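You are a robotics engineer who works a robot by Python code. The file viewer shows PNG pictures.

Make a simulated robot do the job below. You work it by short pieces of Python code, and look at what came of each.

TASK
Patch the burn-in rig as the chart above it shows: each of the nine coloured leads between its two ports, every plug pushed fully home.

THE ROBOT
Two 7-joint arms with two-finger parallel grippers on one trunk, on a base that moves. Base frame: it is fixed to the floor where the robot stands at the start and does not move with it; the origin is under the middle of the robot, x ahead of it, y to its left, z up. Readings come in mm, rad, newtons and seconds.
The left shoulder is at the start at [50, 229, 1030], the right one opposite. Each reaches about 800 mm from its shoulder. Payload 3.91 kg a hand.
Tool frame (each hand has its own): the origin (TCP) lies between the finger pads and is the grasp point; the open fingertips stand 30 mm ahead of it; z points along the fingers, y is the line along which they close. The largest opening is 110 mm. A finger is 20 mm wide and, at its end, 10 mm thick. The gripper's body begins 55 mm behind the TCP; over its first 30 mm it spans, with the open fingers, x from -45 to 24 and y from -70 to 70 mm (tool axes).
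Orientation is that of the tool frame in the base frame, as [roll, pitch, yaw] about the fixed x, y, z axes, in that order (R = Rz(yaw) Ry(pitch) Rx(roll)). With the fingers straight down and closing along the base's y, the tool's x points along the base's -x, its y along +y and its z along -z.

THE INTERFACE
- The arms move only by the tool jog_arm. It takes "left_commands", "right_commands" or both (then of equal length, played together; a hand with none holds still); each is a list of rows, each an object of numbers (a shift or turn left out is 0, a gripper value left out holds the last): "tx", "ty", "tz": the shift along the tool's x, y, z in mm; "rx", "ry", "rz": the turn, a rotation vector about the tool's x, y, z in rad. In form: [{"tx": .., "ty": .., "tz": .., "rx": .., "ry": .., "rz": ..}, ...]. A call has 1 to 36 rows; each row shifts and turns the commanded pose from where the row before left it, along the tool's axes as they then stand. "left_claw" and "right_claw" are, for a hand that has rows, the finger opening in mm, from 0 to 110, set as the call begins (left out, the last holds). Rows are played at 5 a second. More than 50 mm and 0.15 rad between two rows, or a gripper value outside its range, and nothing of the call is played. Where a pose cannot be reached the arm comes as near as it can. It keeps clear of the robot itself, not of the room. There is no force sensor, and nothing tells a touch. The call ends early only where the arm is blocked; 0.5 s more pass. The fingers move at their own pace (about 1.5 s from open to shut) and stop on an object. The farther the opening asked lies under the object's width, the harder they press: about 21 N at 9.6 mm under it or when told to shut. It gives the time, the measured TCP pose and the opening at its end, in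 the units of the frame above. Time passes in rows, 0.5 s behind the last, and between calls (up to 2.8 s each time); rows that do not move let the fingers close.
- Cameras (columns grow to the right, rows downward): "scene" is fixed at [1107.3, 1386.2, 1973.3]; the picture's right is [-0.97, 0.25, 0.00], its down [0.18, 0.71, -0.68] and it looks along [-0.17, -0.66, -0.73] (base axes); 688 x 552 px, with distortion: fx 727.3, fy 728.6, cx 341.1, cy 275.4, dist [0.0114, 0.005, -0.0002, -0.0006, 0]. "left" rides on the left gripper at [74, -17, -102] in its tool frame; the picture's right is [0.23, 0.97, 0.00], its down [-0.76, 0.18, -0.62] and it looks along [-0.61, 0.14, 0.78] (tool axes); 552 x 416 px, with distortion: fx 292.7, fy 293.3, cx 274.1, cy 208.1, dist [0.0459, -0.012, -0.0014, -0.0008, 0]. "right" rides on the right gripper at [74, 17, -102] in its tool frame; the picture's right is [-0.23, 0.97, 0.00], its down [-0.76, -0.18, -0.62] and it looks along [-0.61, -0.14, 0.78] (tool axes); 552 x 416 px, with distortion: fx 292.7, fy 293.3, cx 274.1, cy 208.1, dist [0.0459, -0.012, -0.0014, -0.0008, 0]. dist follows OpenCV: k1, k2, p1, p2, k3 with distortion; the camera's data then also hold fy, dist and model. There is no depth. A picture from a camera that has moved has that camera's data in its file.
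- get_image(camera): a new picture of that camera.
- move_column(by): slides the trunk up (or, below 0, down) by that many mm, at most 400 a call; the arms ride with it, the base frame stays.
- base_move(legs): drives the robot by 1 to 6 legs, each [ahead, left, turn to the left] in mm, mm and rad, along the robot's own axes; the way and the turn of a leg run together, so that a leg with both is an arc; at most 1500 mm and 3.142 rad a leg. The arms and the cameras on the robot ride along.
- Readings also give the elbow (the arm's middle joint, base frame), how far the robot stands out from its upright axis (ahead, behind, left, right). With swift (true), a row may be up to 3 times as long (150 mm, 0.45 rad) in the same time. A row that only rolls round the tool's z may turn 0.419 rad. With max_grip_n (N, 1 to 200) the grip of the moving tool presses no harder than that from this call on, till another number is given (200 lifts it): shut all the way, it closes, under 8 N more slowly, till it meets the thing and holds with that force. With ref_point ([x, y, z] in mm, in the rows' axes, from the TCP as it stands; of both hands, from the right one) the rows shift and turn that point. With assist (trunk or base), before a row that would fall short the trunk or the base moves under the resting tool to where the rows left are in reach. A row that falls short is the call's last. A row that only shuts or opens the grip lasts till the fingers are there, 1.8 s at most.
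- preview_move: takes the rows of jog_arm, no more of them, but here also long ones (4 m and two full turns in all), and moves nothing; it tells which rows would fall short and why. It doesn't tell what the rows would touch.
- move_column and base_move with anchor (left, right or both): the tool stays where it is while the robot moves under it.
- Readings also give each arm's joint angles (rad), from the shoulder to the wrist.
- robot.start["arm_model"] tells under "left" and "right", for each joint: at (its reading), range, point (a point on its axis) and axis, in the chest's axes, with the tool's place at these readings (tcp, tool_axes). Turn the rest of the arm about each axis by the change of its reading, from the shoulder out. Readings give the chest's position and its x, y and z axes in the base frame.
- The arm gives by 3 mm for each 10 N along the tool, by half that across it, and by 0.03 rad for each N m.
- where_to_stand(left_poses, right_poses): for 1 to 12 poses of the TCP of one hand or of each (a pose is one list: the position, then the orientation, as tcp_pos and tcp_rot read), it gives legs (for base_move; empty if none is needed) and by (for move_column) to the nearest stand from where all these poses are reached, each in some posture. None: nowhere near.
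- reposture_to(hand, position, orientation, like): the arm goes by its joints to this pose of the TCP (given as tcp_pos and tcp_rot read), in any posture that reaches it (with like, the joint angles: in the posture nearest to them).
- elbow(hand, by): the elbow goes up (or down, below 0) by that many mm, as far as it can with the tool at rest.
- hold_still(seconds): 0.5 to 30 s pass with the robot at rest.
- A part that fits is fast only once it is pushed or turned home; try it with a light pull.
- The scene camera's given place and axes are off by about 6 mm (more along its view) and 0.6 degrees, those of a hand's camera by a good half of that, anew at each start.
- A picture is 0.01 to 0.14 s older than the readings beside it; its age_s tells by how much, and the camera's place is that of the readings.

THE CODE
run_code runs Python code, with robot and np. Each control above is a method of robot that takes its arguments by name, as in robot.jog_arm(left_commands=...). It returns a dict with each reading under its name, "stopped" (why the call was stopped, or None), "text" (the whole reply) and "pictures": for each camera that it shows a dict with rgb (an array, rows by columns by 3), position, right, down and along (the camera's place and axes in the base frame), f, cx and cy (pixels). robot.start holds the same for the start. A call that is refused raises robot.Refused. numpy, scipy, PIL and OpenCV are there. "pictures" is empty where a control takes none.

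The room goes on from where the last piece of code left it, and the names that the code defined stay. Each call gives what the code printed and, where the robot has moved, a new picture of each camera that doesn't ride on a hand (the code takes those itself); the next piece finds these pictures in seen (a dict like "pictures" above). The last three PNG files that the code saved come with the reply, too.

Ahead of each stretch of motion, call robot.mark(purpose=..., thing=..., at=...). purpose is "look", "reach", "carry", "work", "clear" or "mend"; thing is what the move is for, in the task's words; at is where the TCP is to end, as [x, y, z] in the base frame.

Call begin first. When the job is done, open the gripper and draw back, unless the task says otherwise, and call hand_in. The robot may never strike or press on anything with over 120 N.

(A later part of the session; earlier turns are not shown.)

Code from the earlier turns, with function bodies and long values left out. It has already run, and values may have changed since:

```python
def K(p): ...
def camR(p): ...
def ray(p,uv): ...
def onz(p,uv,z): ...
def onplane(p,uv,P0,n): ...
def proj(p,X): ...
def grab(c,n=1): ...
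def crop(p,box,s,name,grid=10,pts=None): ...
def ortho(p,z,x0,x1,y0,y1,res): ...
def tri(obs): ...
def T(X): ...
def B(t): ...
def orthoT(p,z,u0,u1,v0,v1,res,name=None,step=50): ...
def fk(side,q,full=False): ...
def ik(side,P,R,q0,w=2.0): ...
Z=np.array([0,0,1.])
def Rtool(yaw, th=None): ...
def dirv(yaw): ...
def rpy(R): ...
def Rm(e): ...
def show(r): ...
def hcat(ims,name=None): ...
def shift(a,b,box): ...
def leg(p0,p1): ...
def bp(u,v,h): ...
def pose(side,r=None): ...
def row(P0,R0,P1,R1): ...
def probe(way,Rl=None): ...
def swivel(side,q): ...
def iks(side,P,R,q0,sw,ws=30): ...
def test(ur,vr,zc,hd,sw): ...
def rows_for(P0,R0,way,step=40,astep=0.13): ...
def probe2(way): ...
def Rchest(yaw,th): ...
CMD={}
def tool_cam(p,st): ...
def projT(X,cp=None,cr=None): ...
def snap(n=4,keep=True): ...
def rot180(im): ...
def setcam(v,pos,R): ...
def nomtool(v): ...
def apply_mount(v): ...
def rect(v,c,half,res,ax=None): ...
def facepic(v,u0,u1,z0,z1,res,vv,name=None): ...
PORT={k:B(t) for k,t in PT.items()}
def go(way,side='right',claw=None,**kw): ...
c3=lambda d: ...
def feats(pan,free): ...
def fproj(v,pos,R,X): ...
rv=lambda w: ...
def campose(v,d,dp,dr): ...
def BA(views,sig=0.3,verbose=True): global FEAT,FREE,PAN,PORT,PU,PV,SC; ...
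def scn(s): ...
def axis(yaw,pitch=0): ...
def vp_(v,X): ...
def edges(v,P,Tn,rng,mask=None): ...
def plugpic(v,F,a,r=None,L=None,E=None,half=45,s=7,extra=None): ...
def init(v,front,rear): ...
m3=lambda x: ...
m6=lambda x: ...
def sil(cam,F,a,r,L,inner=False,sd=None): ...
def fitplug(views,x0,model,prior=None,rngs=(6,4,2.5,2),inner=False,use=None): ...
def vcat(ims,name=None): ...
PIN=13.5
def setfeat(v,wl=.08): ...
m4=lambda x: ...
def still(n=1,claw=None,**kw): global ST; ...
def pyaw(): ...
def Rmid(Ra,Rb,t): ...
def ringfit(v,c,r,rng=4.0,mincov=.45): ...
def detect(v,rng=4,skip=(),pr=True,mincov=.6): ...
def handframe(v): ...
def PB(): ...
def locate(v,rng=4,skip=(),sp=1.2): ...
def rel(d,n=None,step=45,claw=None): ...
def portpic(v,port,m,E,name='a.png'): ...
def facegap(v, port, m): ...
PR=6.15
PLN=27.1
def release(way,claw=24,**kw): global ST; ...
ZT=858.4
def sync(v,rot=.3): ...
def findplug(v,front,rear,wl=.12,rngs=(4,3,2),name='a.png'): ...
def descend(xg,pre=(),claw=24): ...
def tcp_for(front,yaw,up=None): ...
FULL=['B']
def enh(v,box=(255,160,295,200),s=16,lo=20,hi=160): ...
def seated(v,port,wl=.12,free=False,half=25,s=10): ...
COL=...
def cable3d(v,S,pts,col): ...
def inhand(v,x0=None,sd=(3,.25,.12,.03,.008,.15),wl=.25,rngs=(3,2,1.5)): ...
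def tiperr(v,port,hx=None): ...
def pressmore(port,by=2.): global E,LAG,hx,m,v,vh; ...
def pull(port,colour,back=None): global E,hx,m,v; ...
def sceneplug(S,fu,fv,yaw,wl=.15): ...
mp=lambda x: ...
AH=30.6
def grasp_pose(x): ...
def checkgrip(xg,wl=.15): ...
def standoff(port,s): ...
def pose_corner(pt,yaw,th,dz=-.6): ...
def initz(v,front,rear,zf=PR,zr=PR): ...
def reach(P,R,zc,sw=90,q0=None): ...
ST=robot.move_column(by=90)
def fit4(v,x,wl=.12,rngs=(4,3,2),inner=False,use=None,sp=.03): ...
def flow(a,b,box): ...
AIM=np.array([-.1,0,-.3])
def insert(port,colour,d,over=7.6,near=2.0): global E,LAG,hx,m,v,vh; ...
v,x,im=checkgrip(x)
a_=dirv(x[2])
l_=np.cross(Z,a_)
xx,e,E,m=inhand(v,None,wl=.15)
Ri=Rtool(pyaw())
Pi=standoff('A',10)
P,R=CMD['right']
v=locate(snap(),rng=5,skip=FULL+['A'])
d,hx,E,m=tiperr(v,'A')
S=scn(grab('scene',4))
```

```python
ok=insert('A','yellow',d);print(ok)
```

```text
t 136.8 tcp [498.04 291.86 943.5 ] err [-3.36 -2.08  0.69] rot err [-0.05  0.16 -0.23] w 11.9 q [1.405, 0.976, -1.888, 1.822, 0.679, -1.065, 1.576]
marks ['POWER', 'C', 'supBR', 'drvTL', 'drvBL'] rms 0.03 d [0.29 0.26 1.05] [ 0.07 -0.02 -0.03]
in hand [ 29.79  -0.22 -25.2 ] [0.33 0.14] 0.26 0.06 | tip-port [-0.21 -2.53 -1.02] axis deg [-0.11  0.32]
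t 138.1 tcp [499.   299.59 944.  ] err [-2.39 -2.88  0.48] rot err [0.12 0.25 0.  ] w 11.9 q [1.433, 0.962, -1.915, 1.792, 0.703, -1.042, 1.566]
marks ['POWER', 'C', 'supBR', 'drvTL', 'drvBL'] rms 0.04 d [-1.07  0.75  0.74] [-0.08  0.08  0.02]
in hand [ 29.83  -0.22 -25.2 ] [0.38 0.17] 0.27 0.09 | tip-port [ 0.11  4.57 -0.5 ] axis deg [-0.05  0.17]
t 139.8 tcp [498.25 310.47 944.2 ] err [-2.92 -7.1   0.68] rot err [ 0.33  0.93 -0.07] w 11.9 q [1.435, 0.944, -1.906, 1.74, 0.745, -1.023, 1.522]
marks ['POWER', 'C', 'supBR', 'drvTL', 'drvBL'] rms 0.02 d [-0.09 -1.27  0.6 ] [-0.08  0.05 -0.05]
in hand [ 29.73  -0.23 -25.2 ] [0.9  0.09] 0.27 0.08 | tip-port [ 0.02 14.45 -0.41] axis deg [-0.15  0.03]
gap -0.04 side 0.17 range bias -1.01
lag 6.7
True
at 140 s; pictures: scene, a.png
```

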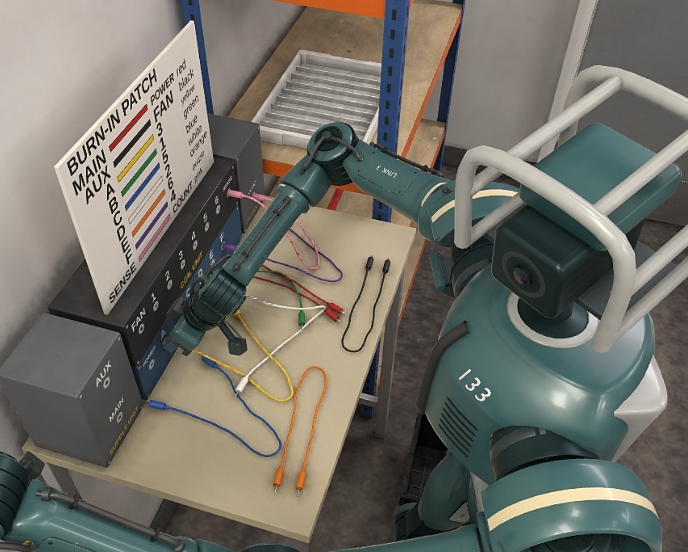

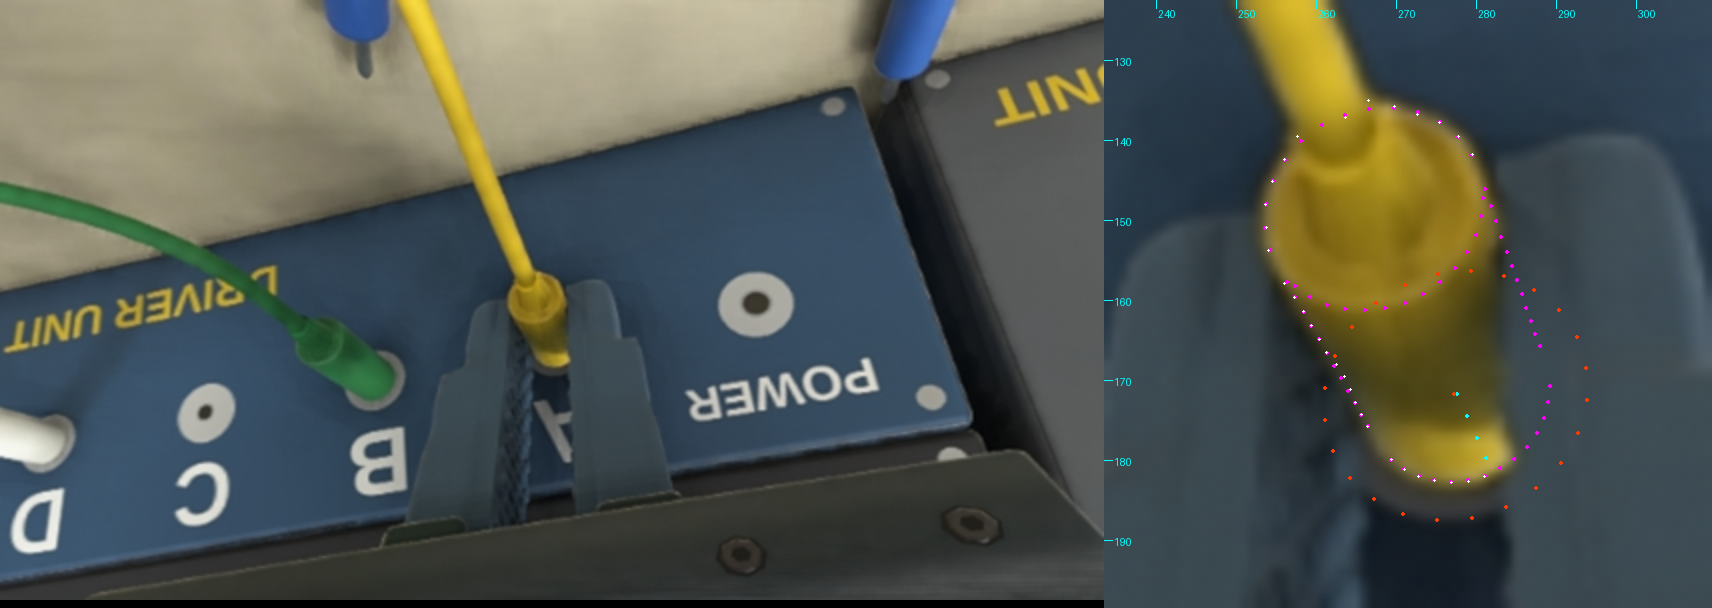

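```python
print(pull('A','yellow'),FULL)
S=scn(grab('scene',4)); orthoT(S,ZT+4,-30,780,-40,380,0.55,'b.png')
xs,im=sceneplug(S,472,283,-20)
```

```text
in hand [ 29.73  -0.23 -25.2 ] [0.91 0.08] 0.27 0.08 | tip-port [ 0.02 14.45 -0.4 ] axis deg [-0.16  0.05]
t 140.7 tcp [498.13 310.07 943.7 ] err [-3.16  0.96  0.18] rot err [0.14 0.17 0.04] w 11.9 q [1.428, 0.955, -1.904, 1.759, 0.716, -1.026, 1.541]
marks ['POWER', 'C', 'supBR', 'drvTL', 'drvBL'] rms 0.04 d [ 0.96  0.77 -0.25] [-0.01  0.07  0.02]
in hand [ 29.72  -0.22 -25.2 ] [1.02 0.09] 0.27 0.1 | tip-port [ 0.02 14.42 -0.24] axis deg [0.01 0.92]
plug moved -0.03 cmd-actual [ 2.08 -1.71  0.18]
True ['B', 'COUNT', 'F', 'SENSE', 'D', 'A']
scene plug [474.6  279.29] -27.2 0.34
at 141 s; pictures: scene, a.png, b.png
```

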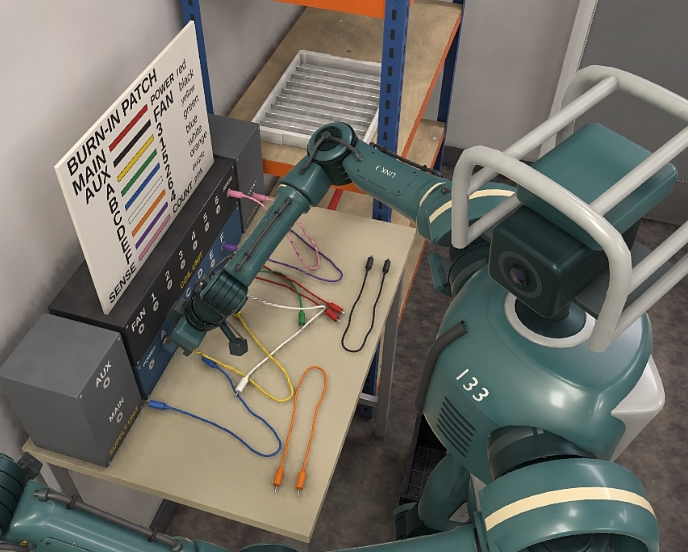

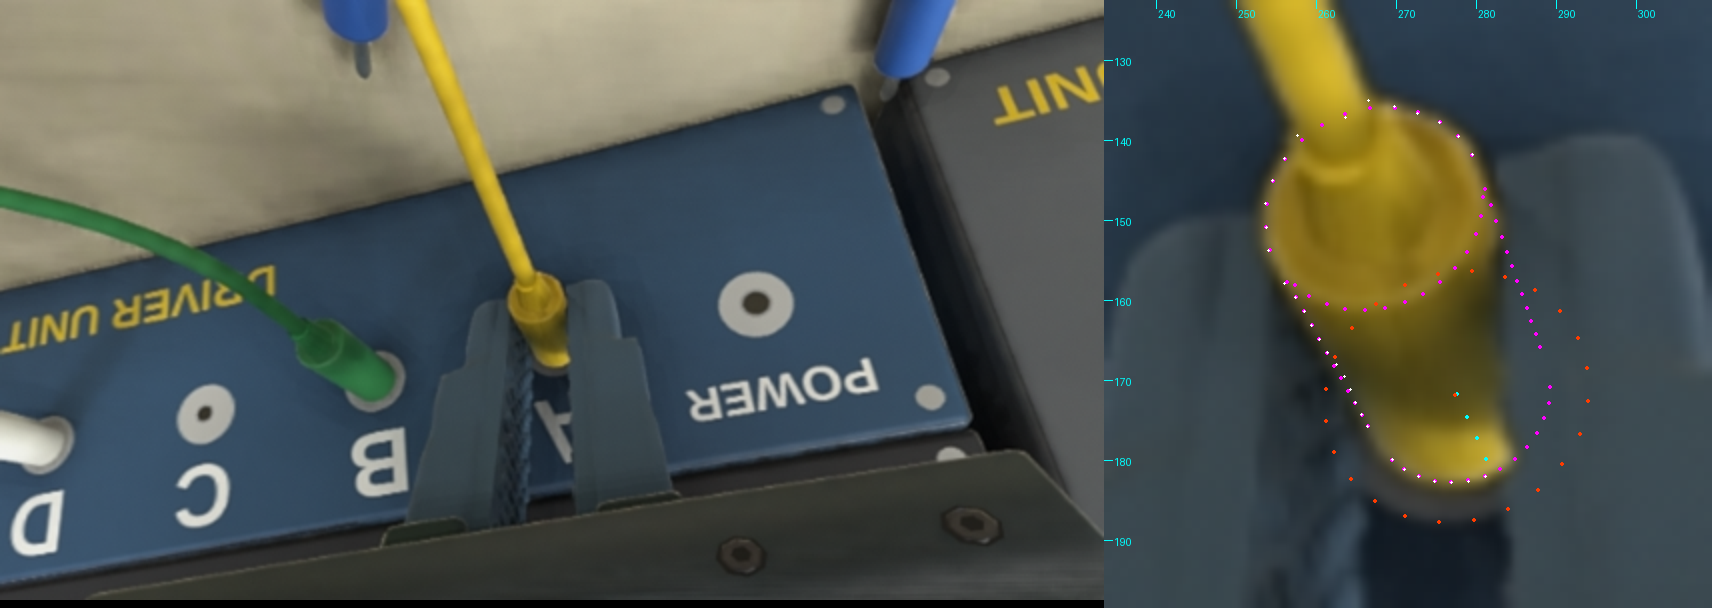

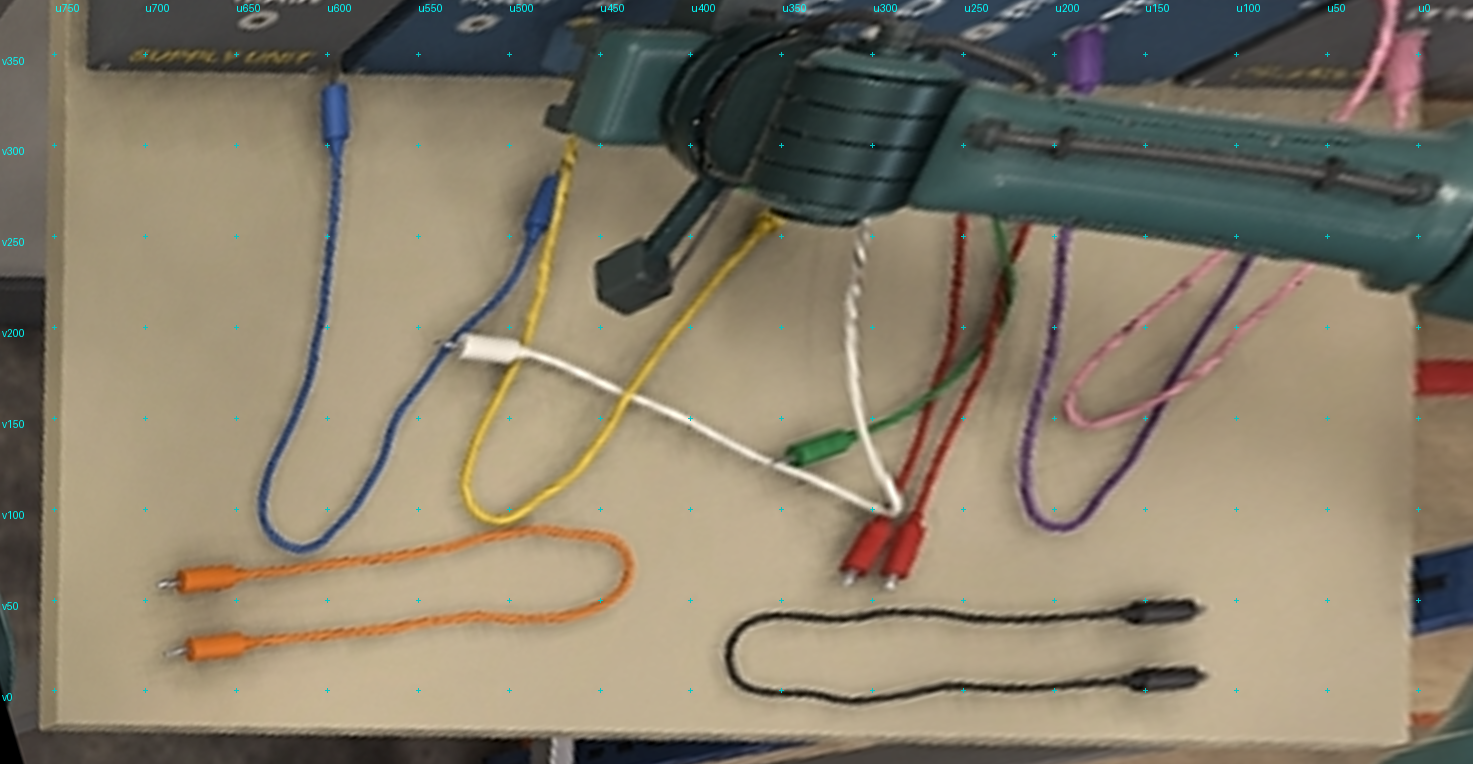

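```python
x=np.array([472.5,283,np.radians(-20),0]);Pg,Rg,hz=grasp_pose(x);P,R=CMD['right']
Ph=Pg-12*dirv(x[2])+21*Z
robot.mark(purpose="reach",thing="blue plug",at=list(Ph))
release([(P-36*R[:,2]+2*PV,R,18),(B([462,246,966]),Rmid(R,Rg,.7)),(B([459,236,918]),Rg,30),(Ph,Rg,16)])
v=locate(snap(),skip=FULL);sync(v)
x,E=fit4(v,x,wl=.15)
hcat([crop(v,(0,0,552,416),2,None,grid=0),plugpic(v,*mp(x),E=E[0],half=43,s=7)],'a.png')
```

```text
t 143.2 tcp [484.01 244.43 911.3 ] err [-3.06  1.46  1.44] w 23.8 q [1.311, 0.916, -1.913, 1.892, 0.599, -1.316, 1.998]
marks ['POWER', 'drvBL', 'drvBR'] rms 0.24 d [-0.27  1.13 -0.05] [ 0.28 -0.13 -0.1 ]
sync [-1.43  1.22 -0.13] [ 0.1  0.1 -0.1]
plug [475.55 281.22] [-22.33  -0.61] 0.11
at 144 s; pictures: scene, a.png
```

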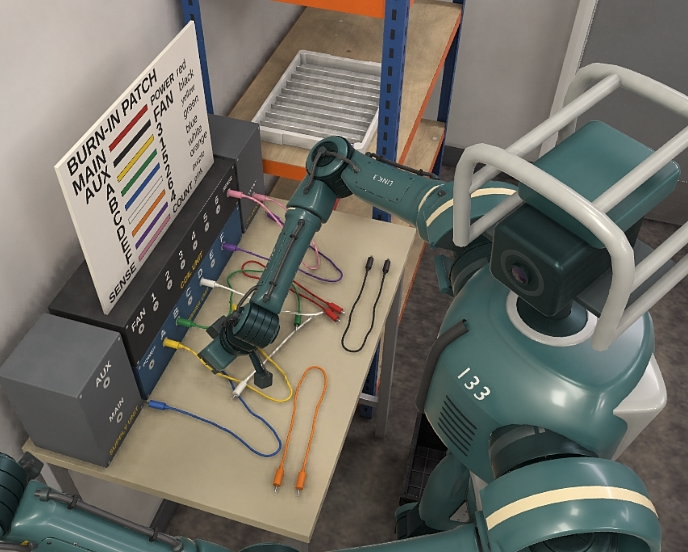

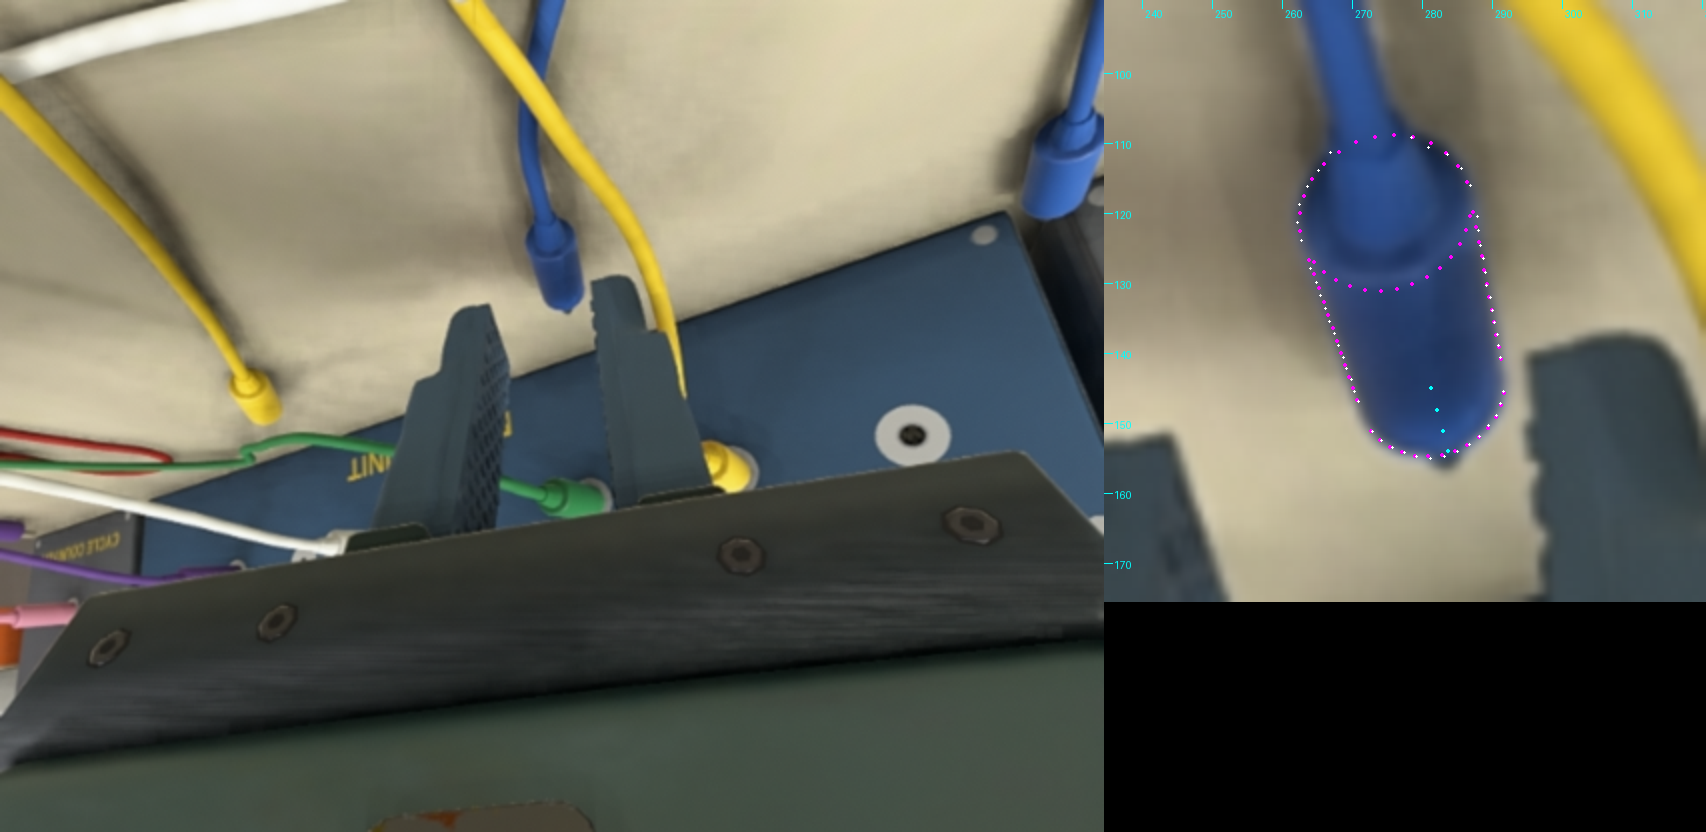

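```python
x[3]=0.;Pg,Rg,hz=grasp_pose(x)
robot.mark(purpose="reach",thing="blue plug",at=list(Pg))
go([(Pg-4*dirv(x[2])+8*Z,Rg,15),(Pg,Rg,10)])
v,x,im=checkgrip(x);im.save('a.png')
```

```text
t 144.3 tcp [485.35 251.82 890.8 ] err [-1.83 -1.1   1.94] rot err [-0.13  0.17  0.04] w 23.7 q [1.269, 0.874, -1.904, 1.803, 0.592, -1.29, 2.023]
marks ['drvBL', 'drvBR'] rms 0.01 d [1.05 0.45 0.91] [-0.01 -0.02  0.05]
plug [475.11 282.2 ] [-23.17   0.97] 0.14
in hand [ 30.36   1.18 -25.18] yaw,pitch [-0.92  0.89] tcp z 890.1 cmd 888.9
at 144 s; pictures: scene, a.png
```

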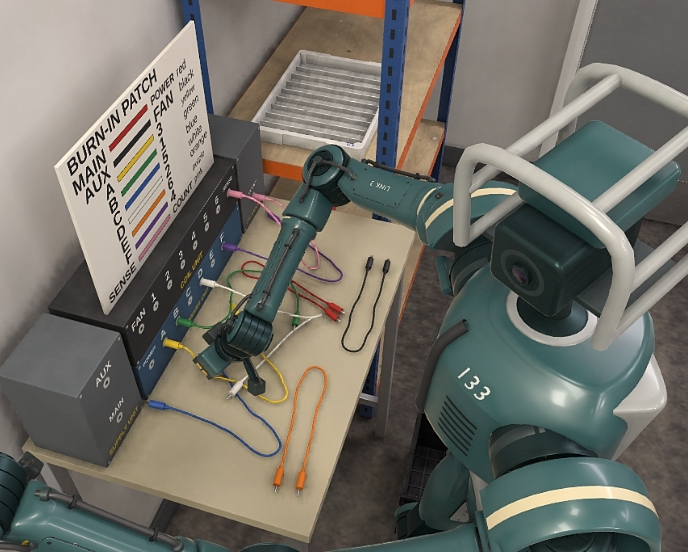

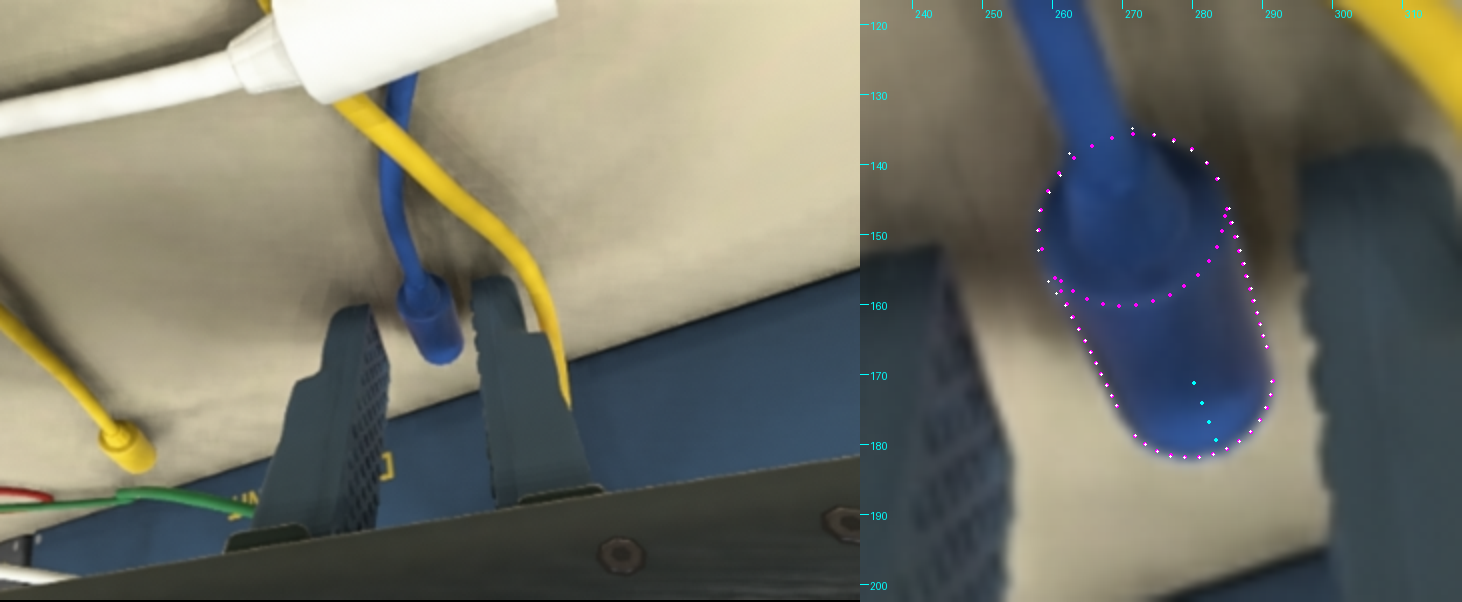

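```python
still(1,claw=0)
assert 10.5<ST['right_width']<13
HX=(30.3,-.25,-25.1,0,0,.25)
Ri=Rtool(pyaw());Pi=standoff('C',10);P,R=CMD['right']
robot.mark(purpose="carry",thing="blue plug to port C",at=list(Pi))
go([(B([474,238,901]),R,22),(B([447,220,935]),Rmid(R,Ri,.4)),(B([410,236,955]),Rmid(R,Ri,.9)),(Pi-22*PV+3*Z,Ri,30),(Pi,Ri,12)])
v=locate(snap(),rng=5,skip=FULL+['C']);d,hx,E,m=tiperr(v,'C');portpic(v,'C',m,E)
S=scn(grab('scene',4)); orthoT(S,ZT+4,-30,780,-40,380,0.55,'b.png')
```

```text
t 145.2 w 12.0 None
t 147.7 tcp [391.81 283.75 945.2 ] err [-1.63 -0.44  1.22] rot err [ 0.02  0.18 -0.09] w 12.0 q [1.408, 1.276, -1.929, 1.89, 0.66, -0.888, 1.419]
marks ['E'] rms 0.0 d [ 1.18  0.77 -0.32] [ 0.01 -0.01  0.03]
in hand [ 28.23  -0.11 -25.11] [ 1.1  -0.08] 0.24 0.16 | tip-port [ -0.73 -12.29   2.14] axis deg [-0.14  1.12]
at 148 s; pictures: scene, a.png, b.png
```

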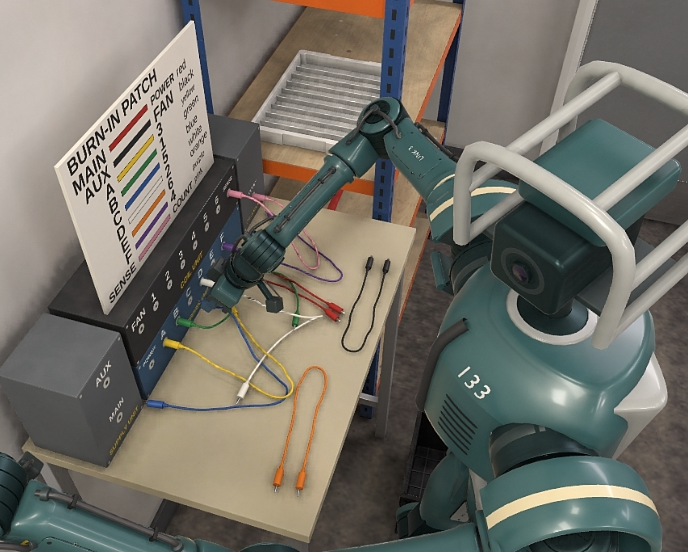

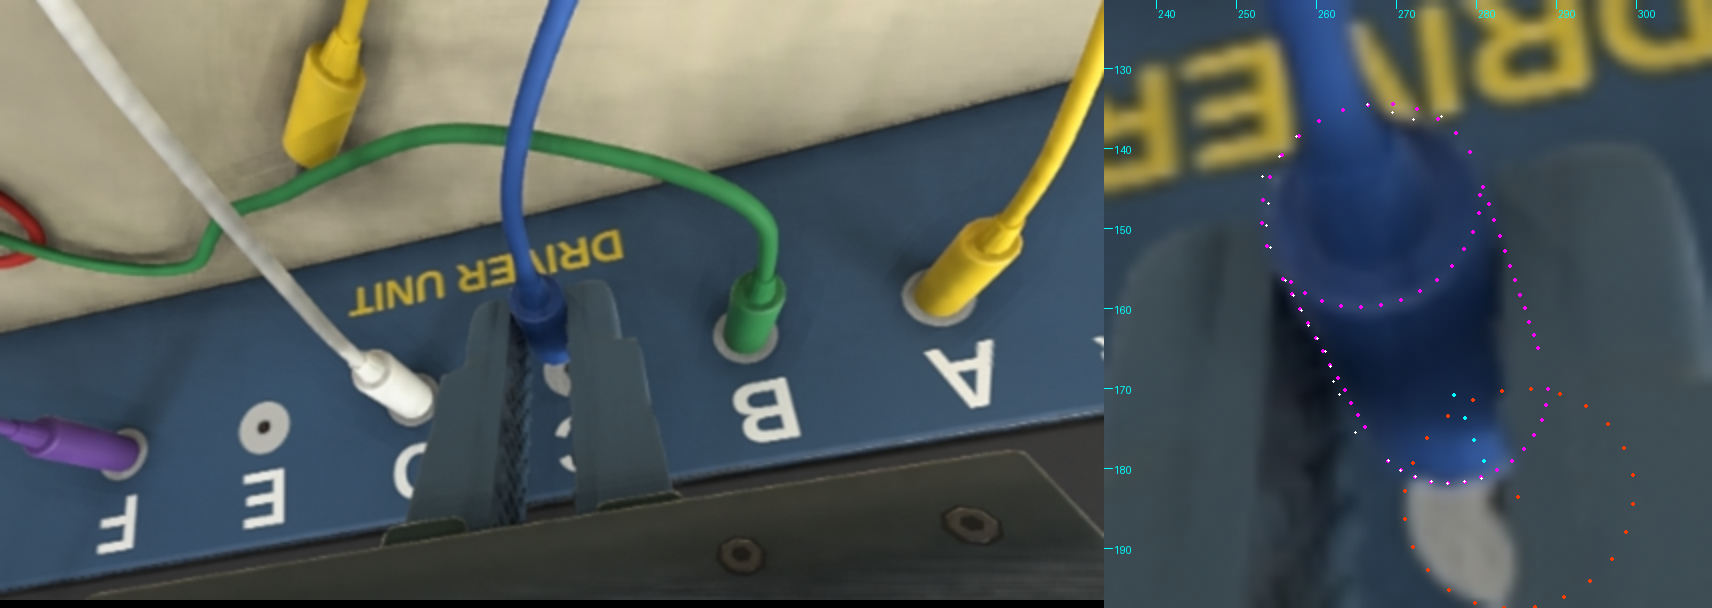

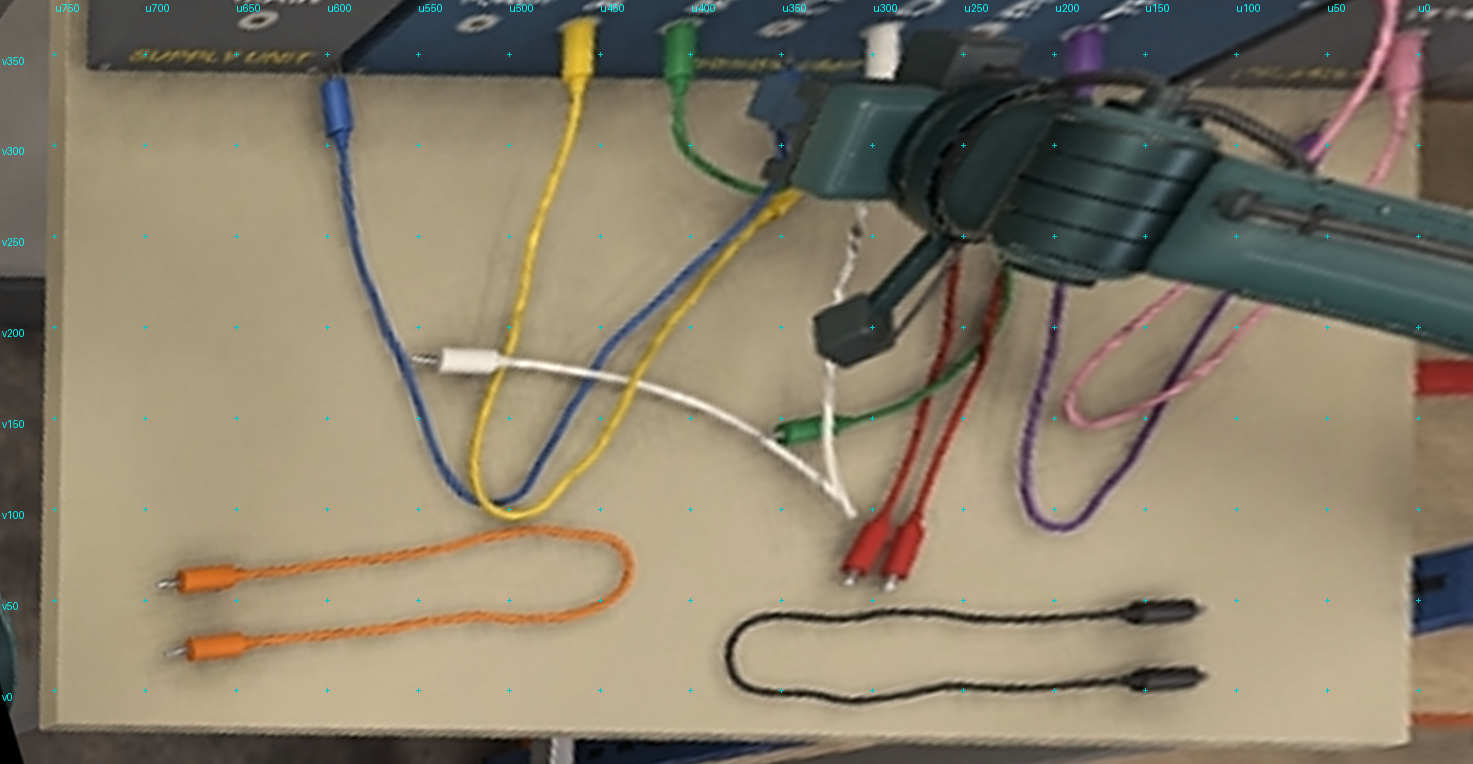

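```python
SD0=inhand.__defaults__
print(SD0)
for wl in (.05,.25,.6):
    for sd in ((3,.25,.12,.03,.008,.15),(.15,.25,.12,.03,.008,.15)):
        xx,e,E,m=inhand(v,HX,sd=sd,wl=wl);print(wl,xx[:3],np.degrees(xx[3:5]),round(xx[5],2),round(e,2),(m[0]+PIN*m[1]-PORT['C'])@PB())
portpic(v,'C',m,E)
```

```text
(None, (3, 0.25, 0.12, 0.03, 0.008, 0.15), 0.25, (3, 2, 1.5))
0.05 [ 28.45  -0.05 -25.11] [ 0.87 -0.08] 0.23 0.22 [ -0.68 -12.08   2.01]
0.05 [ 30.29  -0.3  -26.01] [ 1.3  -0.04] 0.28 0.17 [ -0.9  -10.23   1.34]
0.25 [ 28.23  -0.11 -25.11] [ 1.1  -0.08] 0.24 0.16 [ -0.73 -12.29   2.14]
0.25 [ 30.29  -0.28 -25.72] [ 0.39 -0.06] 0.26 0.11 [ -0.89 -10.23   1.14]
0.6 [ 29.35  -0.23 -25.11] [-0.16 -0.01] 0.18 0.16 [ -0.81 -11.16   1.45]
0.6 [ 30.29  -0.29 -25.51] [-0.2  -0.01] 0.24 0.14 [ -0.87 -10.23   1.02]
at 148 s; pictures: a.png
```

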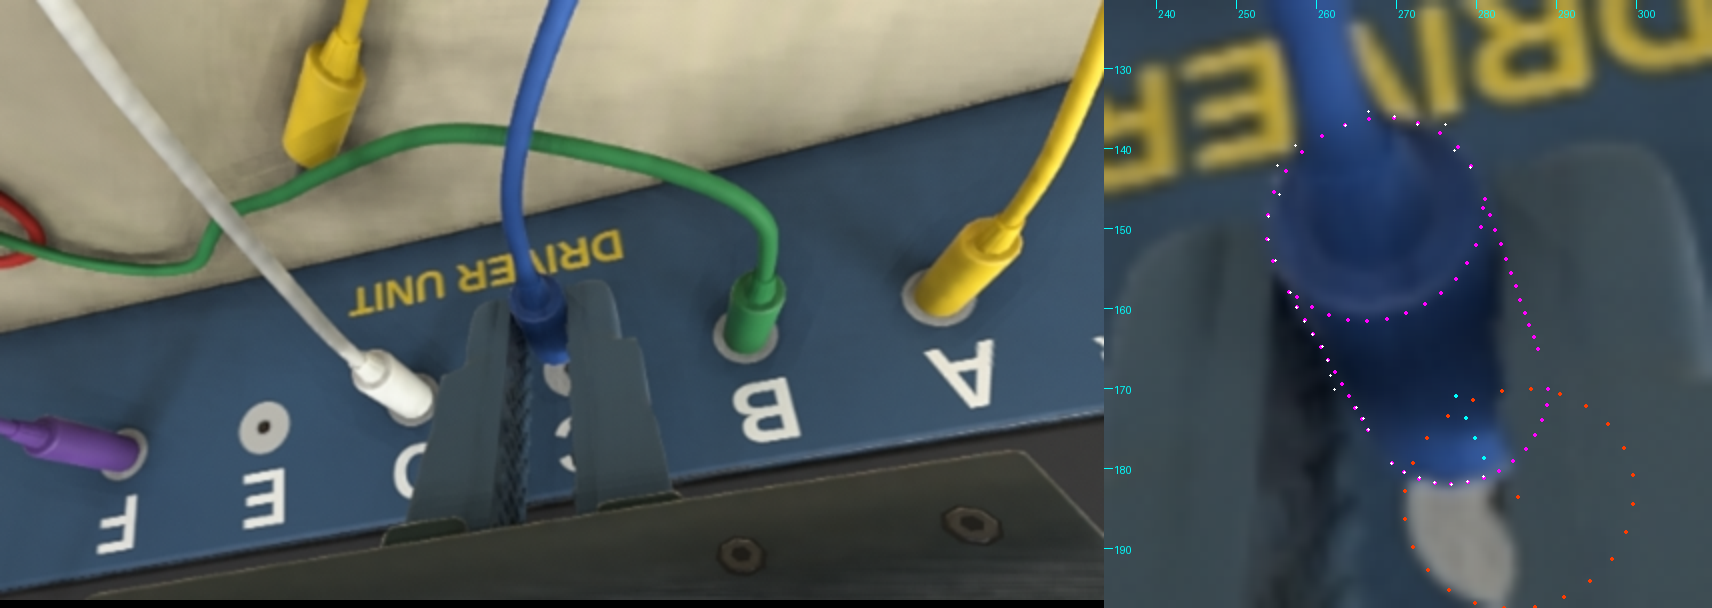

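```python
HX=(29.6,-.25,-25.2,0,0,.25);WL=.6
inhand.__defaults__=(None,(.8,.25,.12,.03,.008,.15),.25,(3,2,1.5))
d,hx,E,m=tiperr(v,'C')
ok=insert('C','blue',d);print(ok)
inhand.__defaults__=SD0
```

```text
in hand [ 29.55  -0.24 -25.21] [-0.13 -0.02] 0.19 0.16 | tip-port [ -0.82 -10.97   1.36] axis deg [-0.07 -0.11]
t 148.4 tcp [392.19 291.48 943.5 ] err [-1.84 -1.69  1.19] rot err [ 0.11  0.12 -0.02] w 12.0 q [1.405, 1.26, -1.925, 1.857, 0.674, -0.874, 1.405]
marks ['E'] rms 0.0 d [ 0.81  0.59 -0.12] [ 0.01 -0.01  0.02]
in hand [ 30.06  -0.22 -25.2 ] [-0.51 -0.02] 0.22 0.2 | tip-port [-0.32 -2.73 -0.88] axis deg [-0.15 -0.54]
t 149.3 tcp [393.69 297.6  945.  ] err [-0.44 -4.3   2.11] rot err [0.17 0.22 0.1 ] w 12.0 q [1.408, 1.244, -1.92, 1.826, 0.702, -0.862, 1.379]
marks ['E'] rms 0.0 d [0.46 0.42 0.12] [-0.   -0.    0.02]
in hand [ 29.94  -0.26 -25.19] [-0.55  0.01] 0.2 0.18 | tip-port [ 0.57  3.93 -0.4 ] axis deg [ 0.12 -0.84]
t 150.5 tcp [392.6  309.85 945.3 ] err [-1.3  -7.15  2.41] rot err [0.28 0.76 0.02] w 12.0 q [1.412, 1.22, -1.913, 1.773, 0.747, -0.852, 1.339]
marks ['E'] rms 0.0 d [0.23 0.4  0.45] [-0.01  0.    0.01]
in hand [ 29.51  -0.25 -25.2 ] [0.27 0.03] 0.26 0.12 | tip-port [ 0.33 13.63 -0.26] axis deg [ 0.09 -0.54]
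gap 0.16 side 0.34 range bias -0.32
lag 7.5
True
at 150 s; pictures: scene, a.png
```

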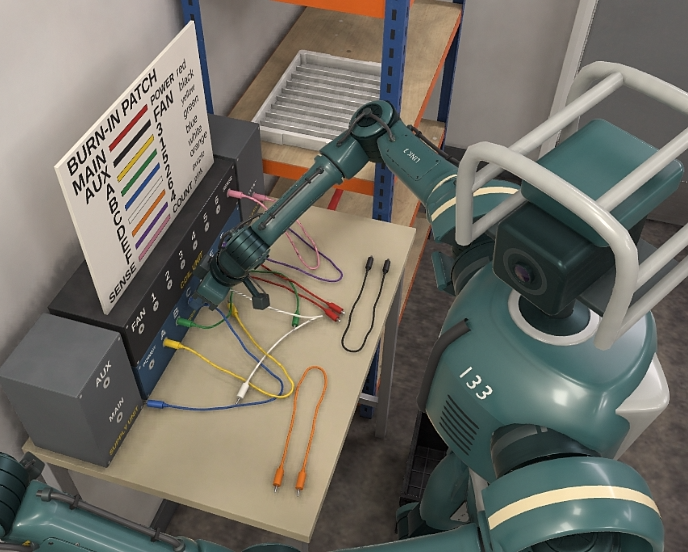

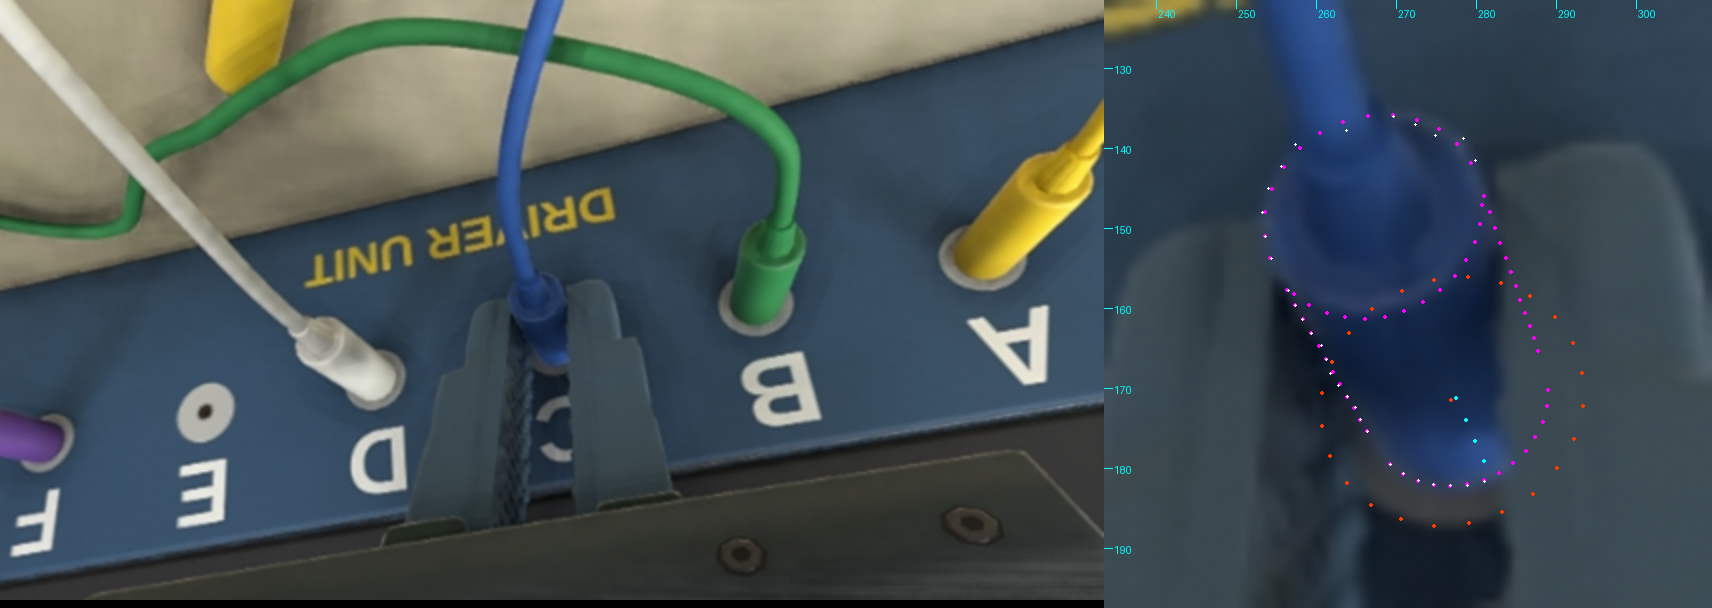

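```python
print(pull('C','blue'),FULL)
S=scn(grab('scene',4)); orthoT(S,ZT+4,-30,780,-40,380,0.55,'b.png')
crop(S,(140,250,360,470),5,'c.png',grid=0);WL=.25
```

```text
in hand [ 29.5   -0.25 -25.2 ] [0.28 0.03] 0.26 0.12 | tip-port [ 0.33 13.62 -0.25] axis deg [ 0.09 -0.52]
t 151.1 tcp [392.48 309.46 944.8 ] err [-1.56  1.73  1.91] rot err [0.06 0.15 0.12] w 12.0 q [1.403, 1.229, -1.908, 1.791, 0.712, -0.852, 1.363]
marks ['E'] rms 0.0 d [ 0.33 -0.2  -1.22] [ 0.03 -0.01 -0.  ]
in hand [ 29.43  -0.23 -25.2 ] [0.45 0.02] 0.27 0.16 | tip-port [ 0.77 13.06  0.14] axis deg [0.06 0.54]
plug moved -0.56 cmd-actual [-0.   -0.37 -1.  ]
True ['B', 'COUNT', 'F', 'SENSE', 'D', 'A', 'C']
at 151 s; pictures: scene, a.png, b.png, c.png
```

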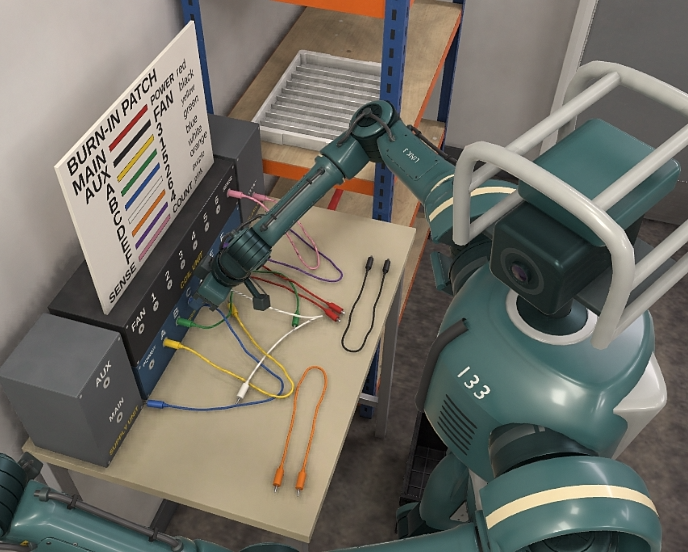

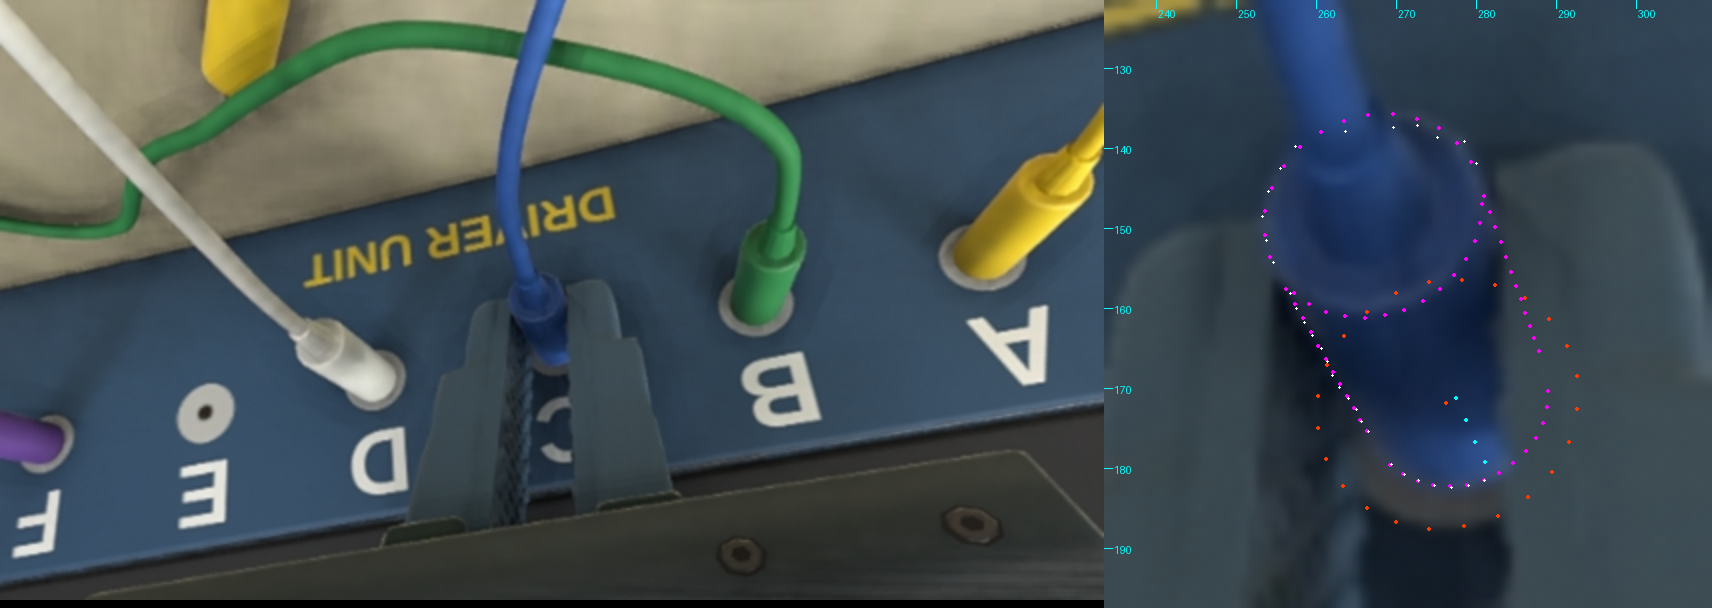

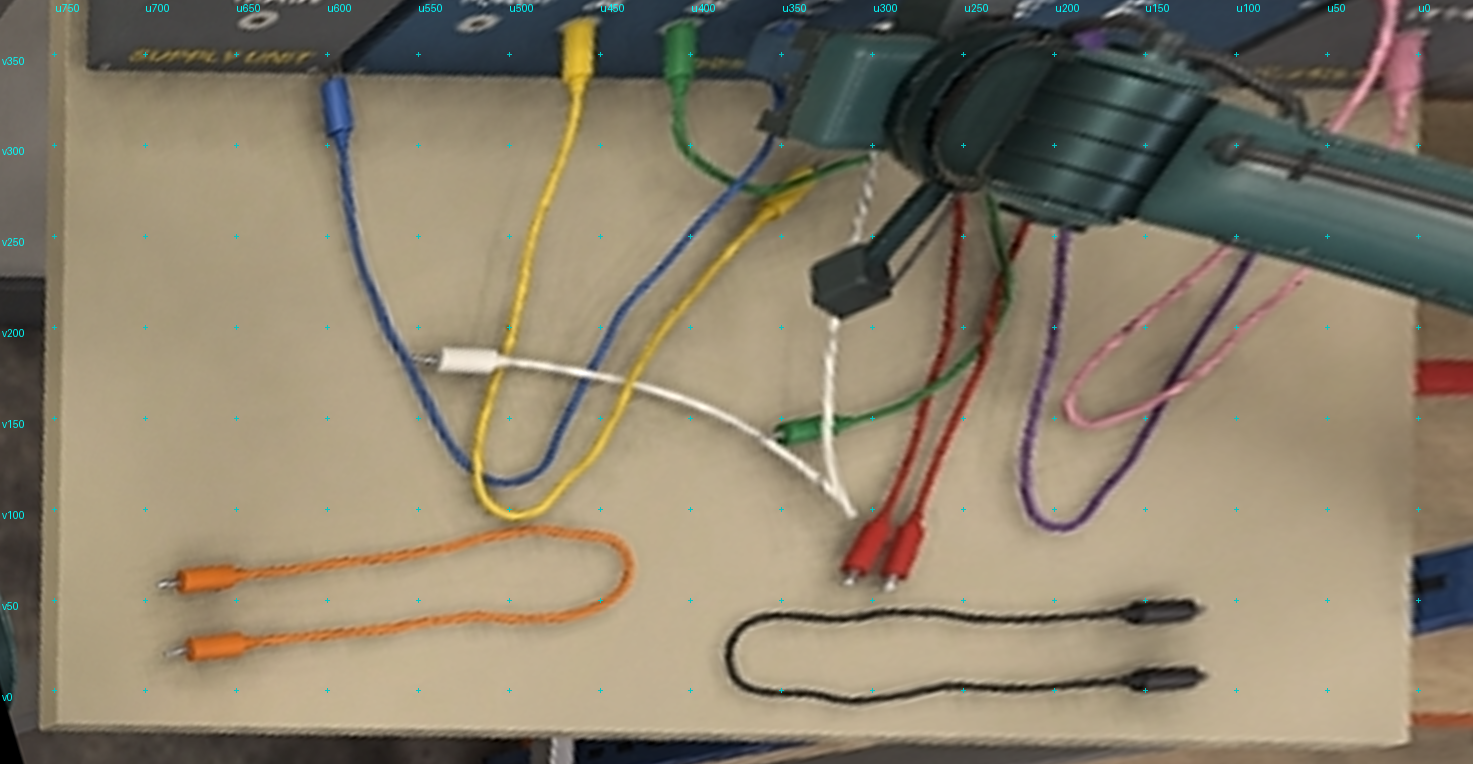

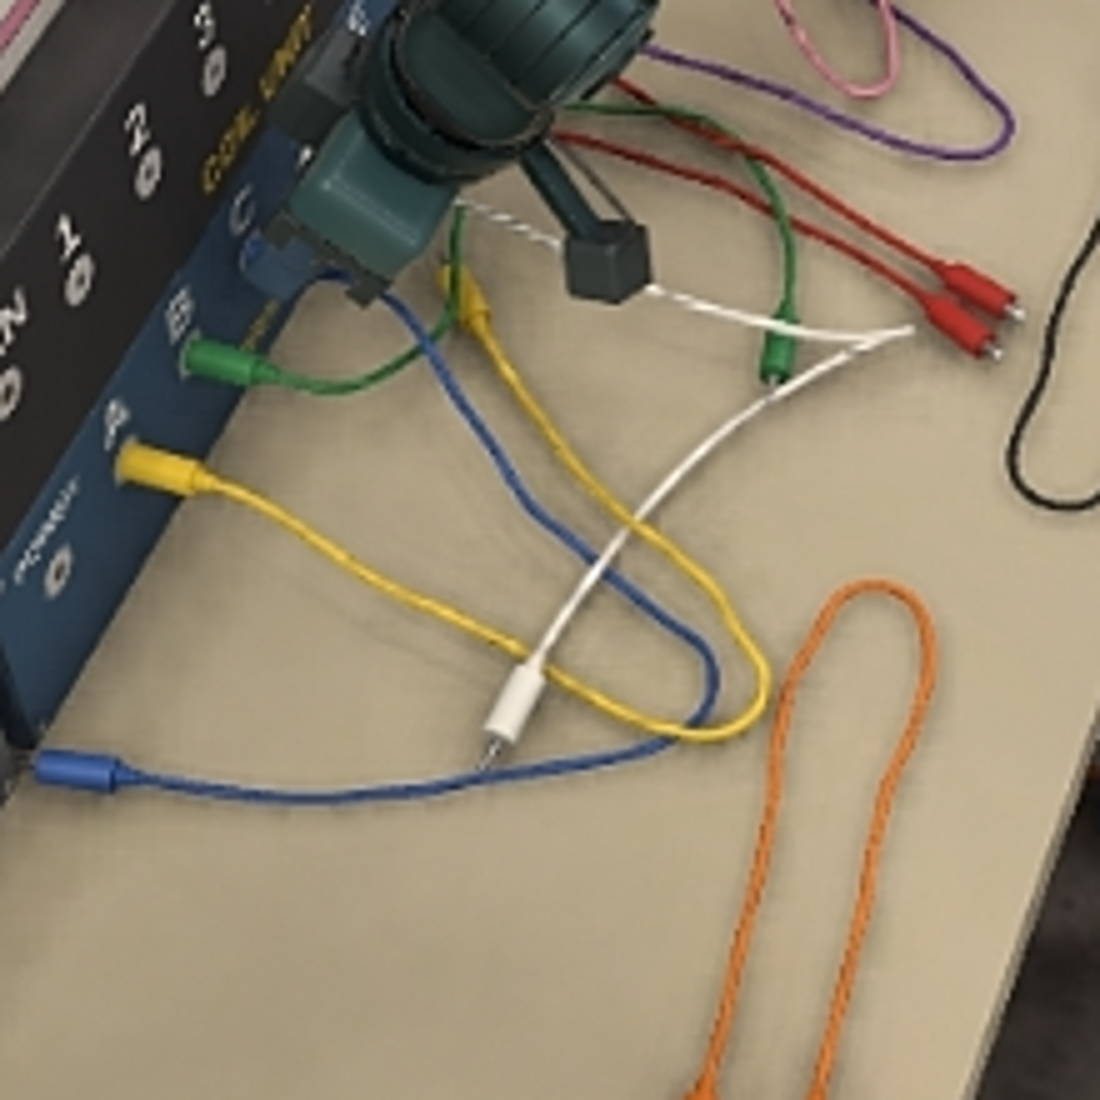

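```python
xs,im=sceneplug(S,335,283,-48)
print(COL.keys())
print('green',cable3d(v,S,[(398,90),(380,52),(320,30),(230,16),(170,18),(110,55),(75,75),(65,108),(20,115)],'green').round())
print('blue',cable3d(v,S,[(258,125),(253,90),(258,50),(272,5)],'blue').round())
print('white',cable3d(v,S,[(140,160),(100,120),(60,75),(20,25)],'white').round())
hcat([im,crop(v,(0,0,552,416),2,None,grid=50)],'a.png')
```

```text
scene plug [339.4  282.41] -43.3 0.32
dict_keys(['pink', 'green', 'blue', 'yellow', 'red', 'orange', 'purple', 'white', 'black'])
green [[447. 289. 919.  42.]
 [439. 271. 917.  44.]
 [424. 277. 897.  47.]
 [392. 277. 878.  55.]
 [370. 271. 878.  56.]
 [341. 276. 882.  57.]
 [316. 285. 877.  58.]
 [321. 276. 902.  69.]
 [318. 263. 913.  69.]]
blue [[388. 328. 894.  97.]
 [398. 273. 916.  97.]
 [402. 268. 906.  88.]
 [410. 256. 905.  68.]]
white [[364. 261. 940. 174.]
 [364. 246. 937. 142.]
 [339. 257. 907. 115.]
 [314. 262. 873. 127.]]
at 151 s; pictures: a.png
```

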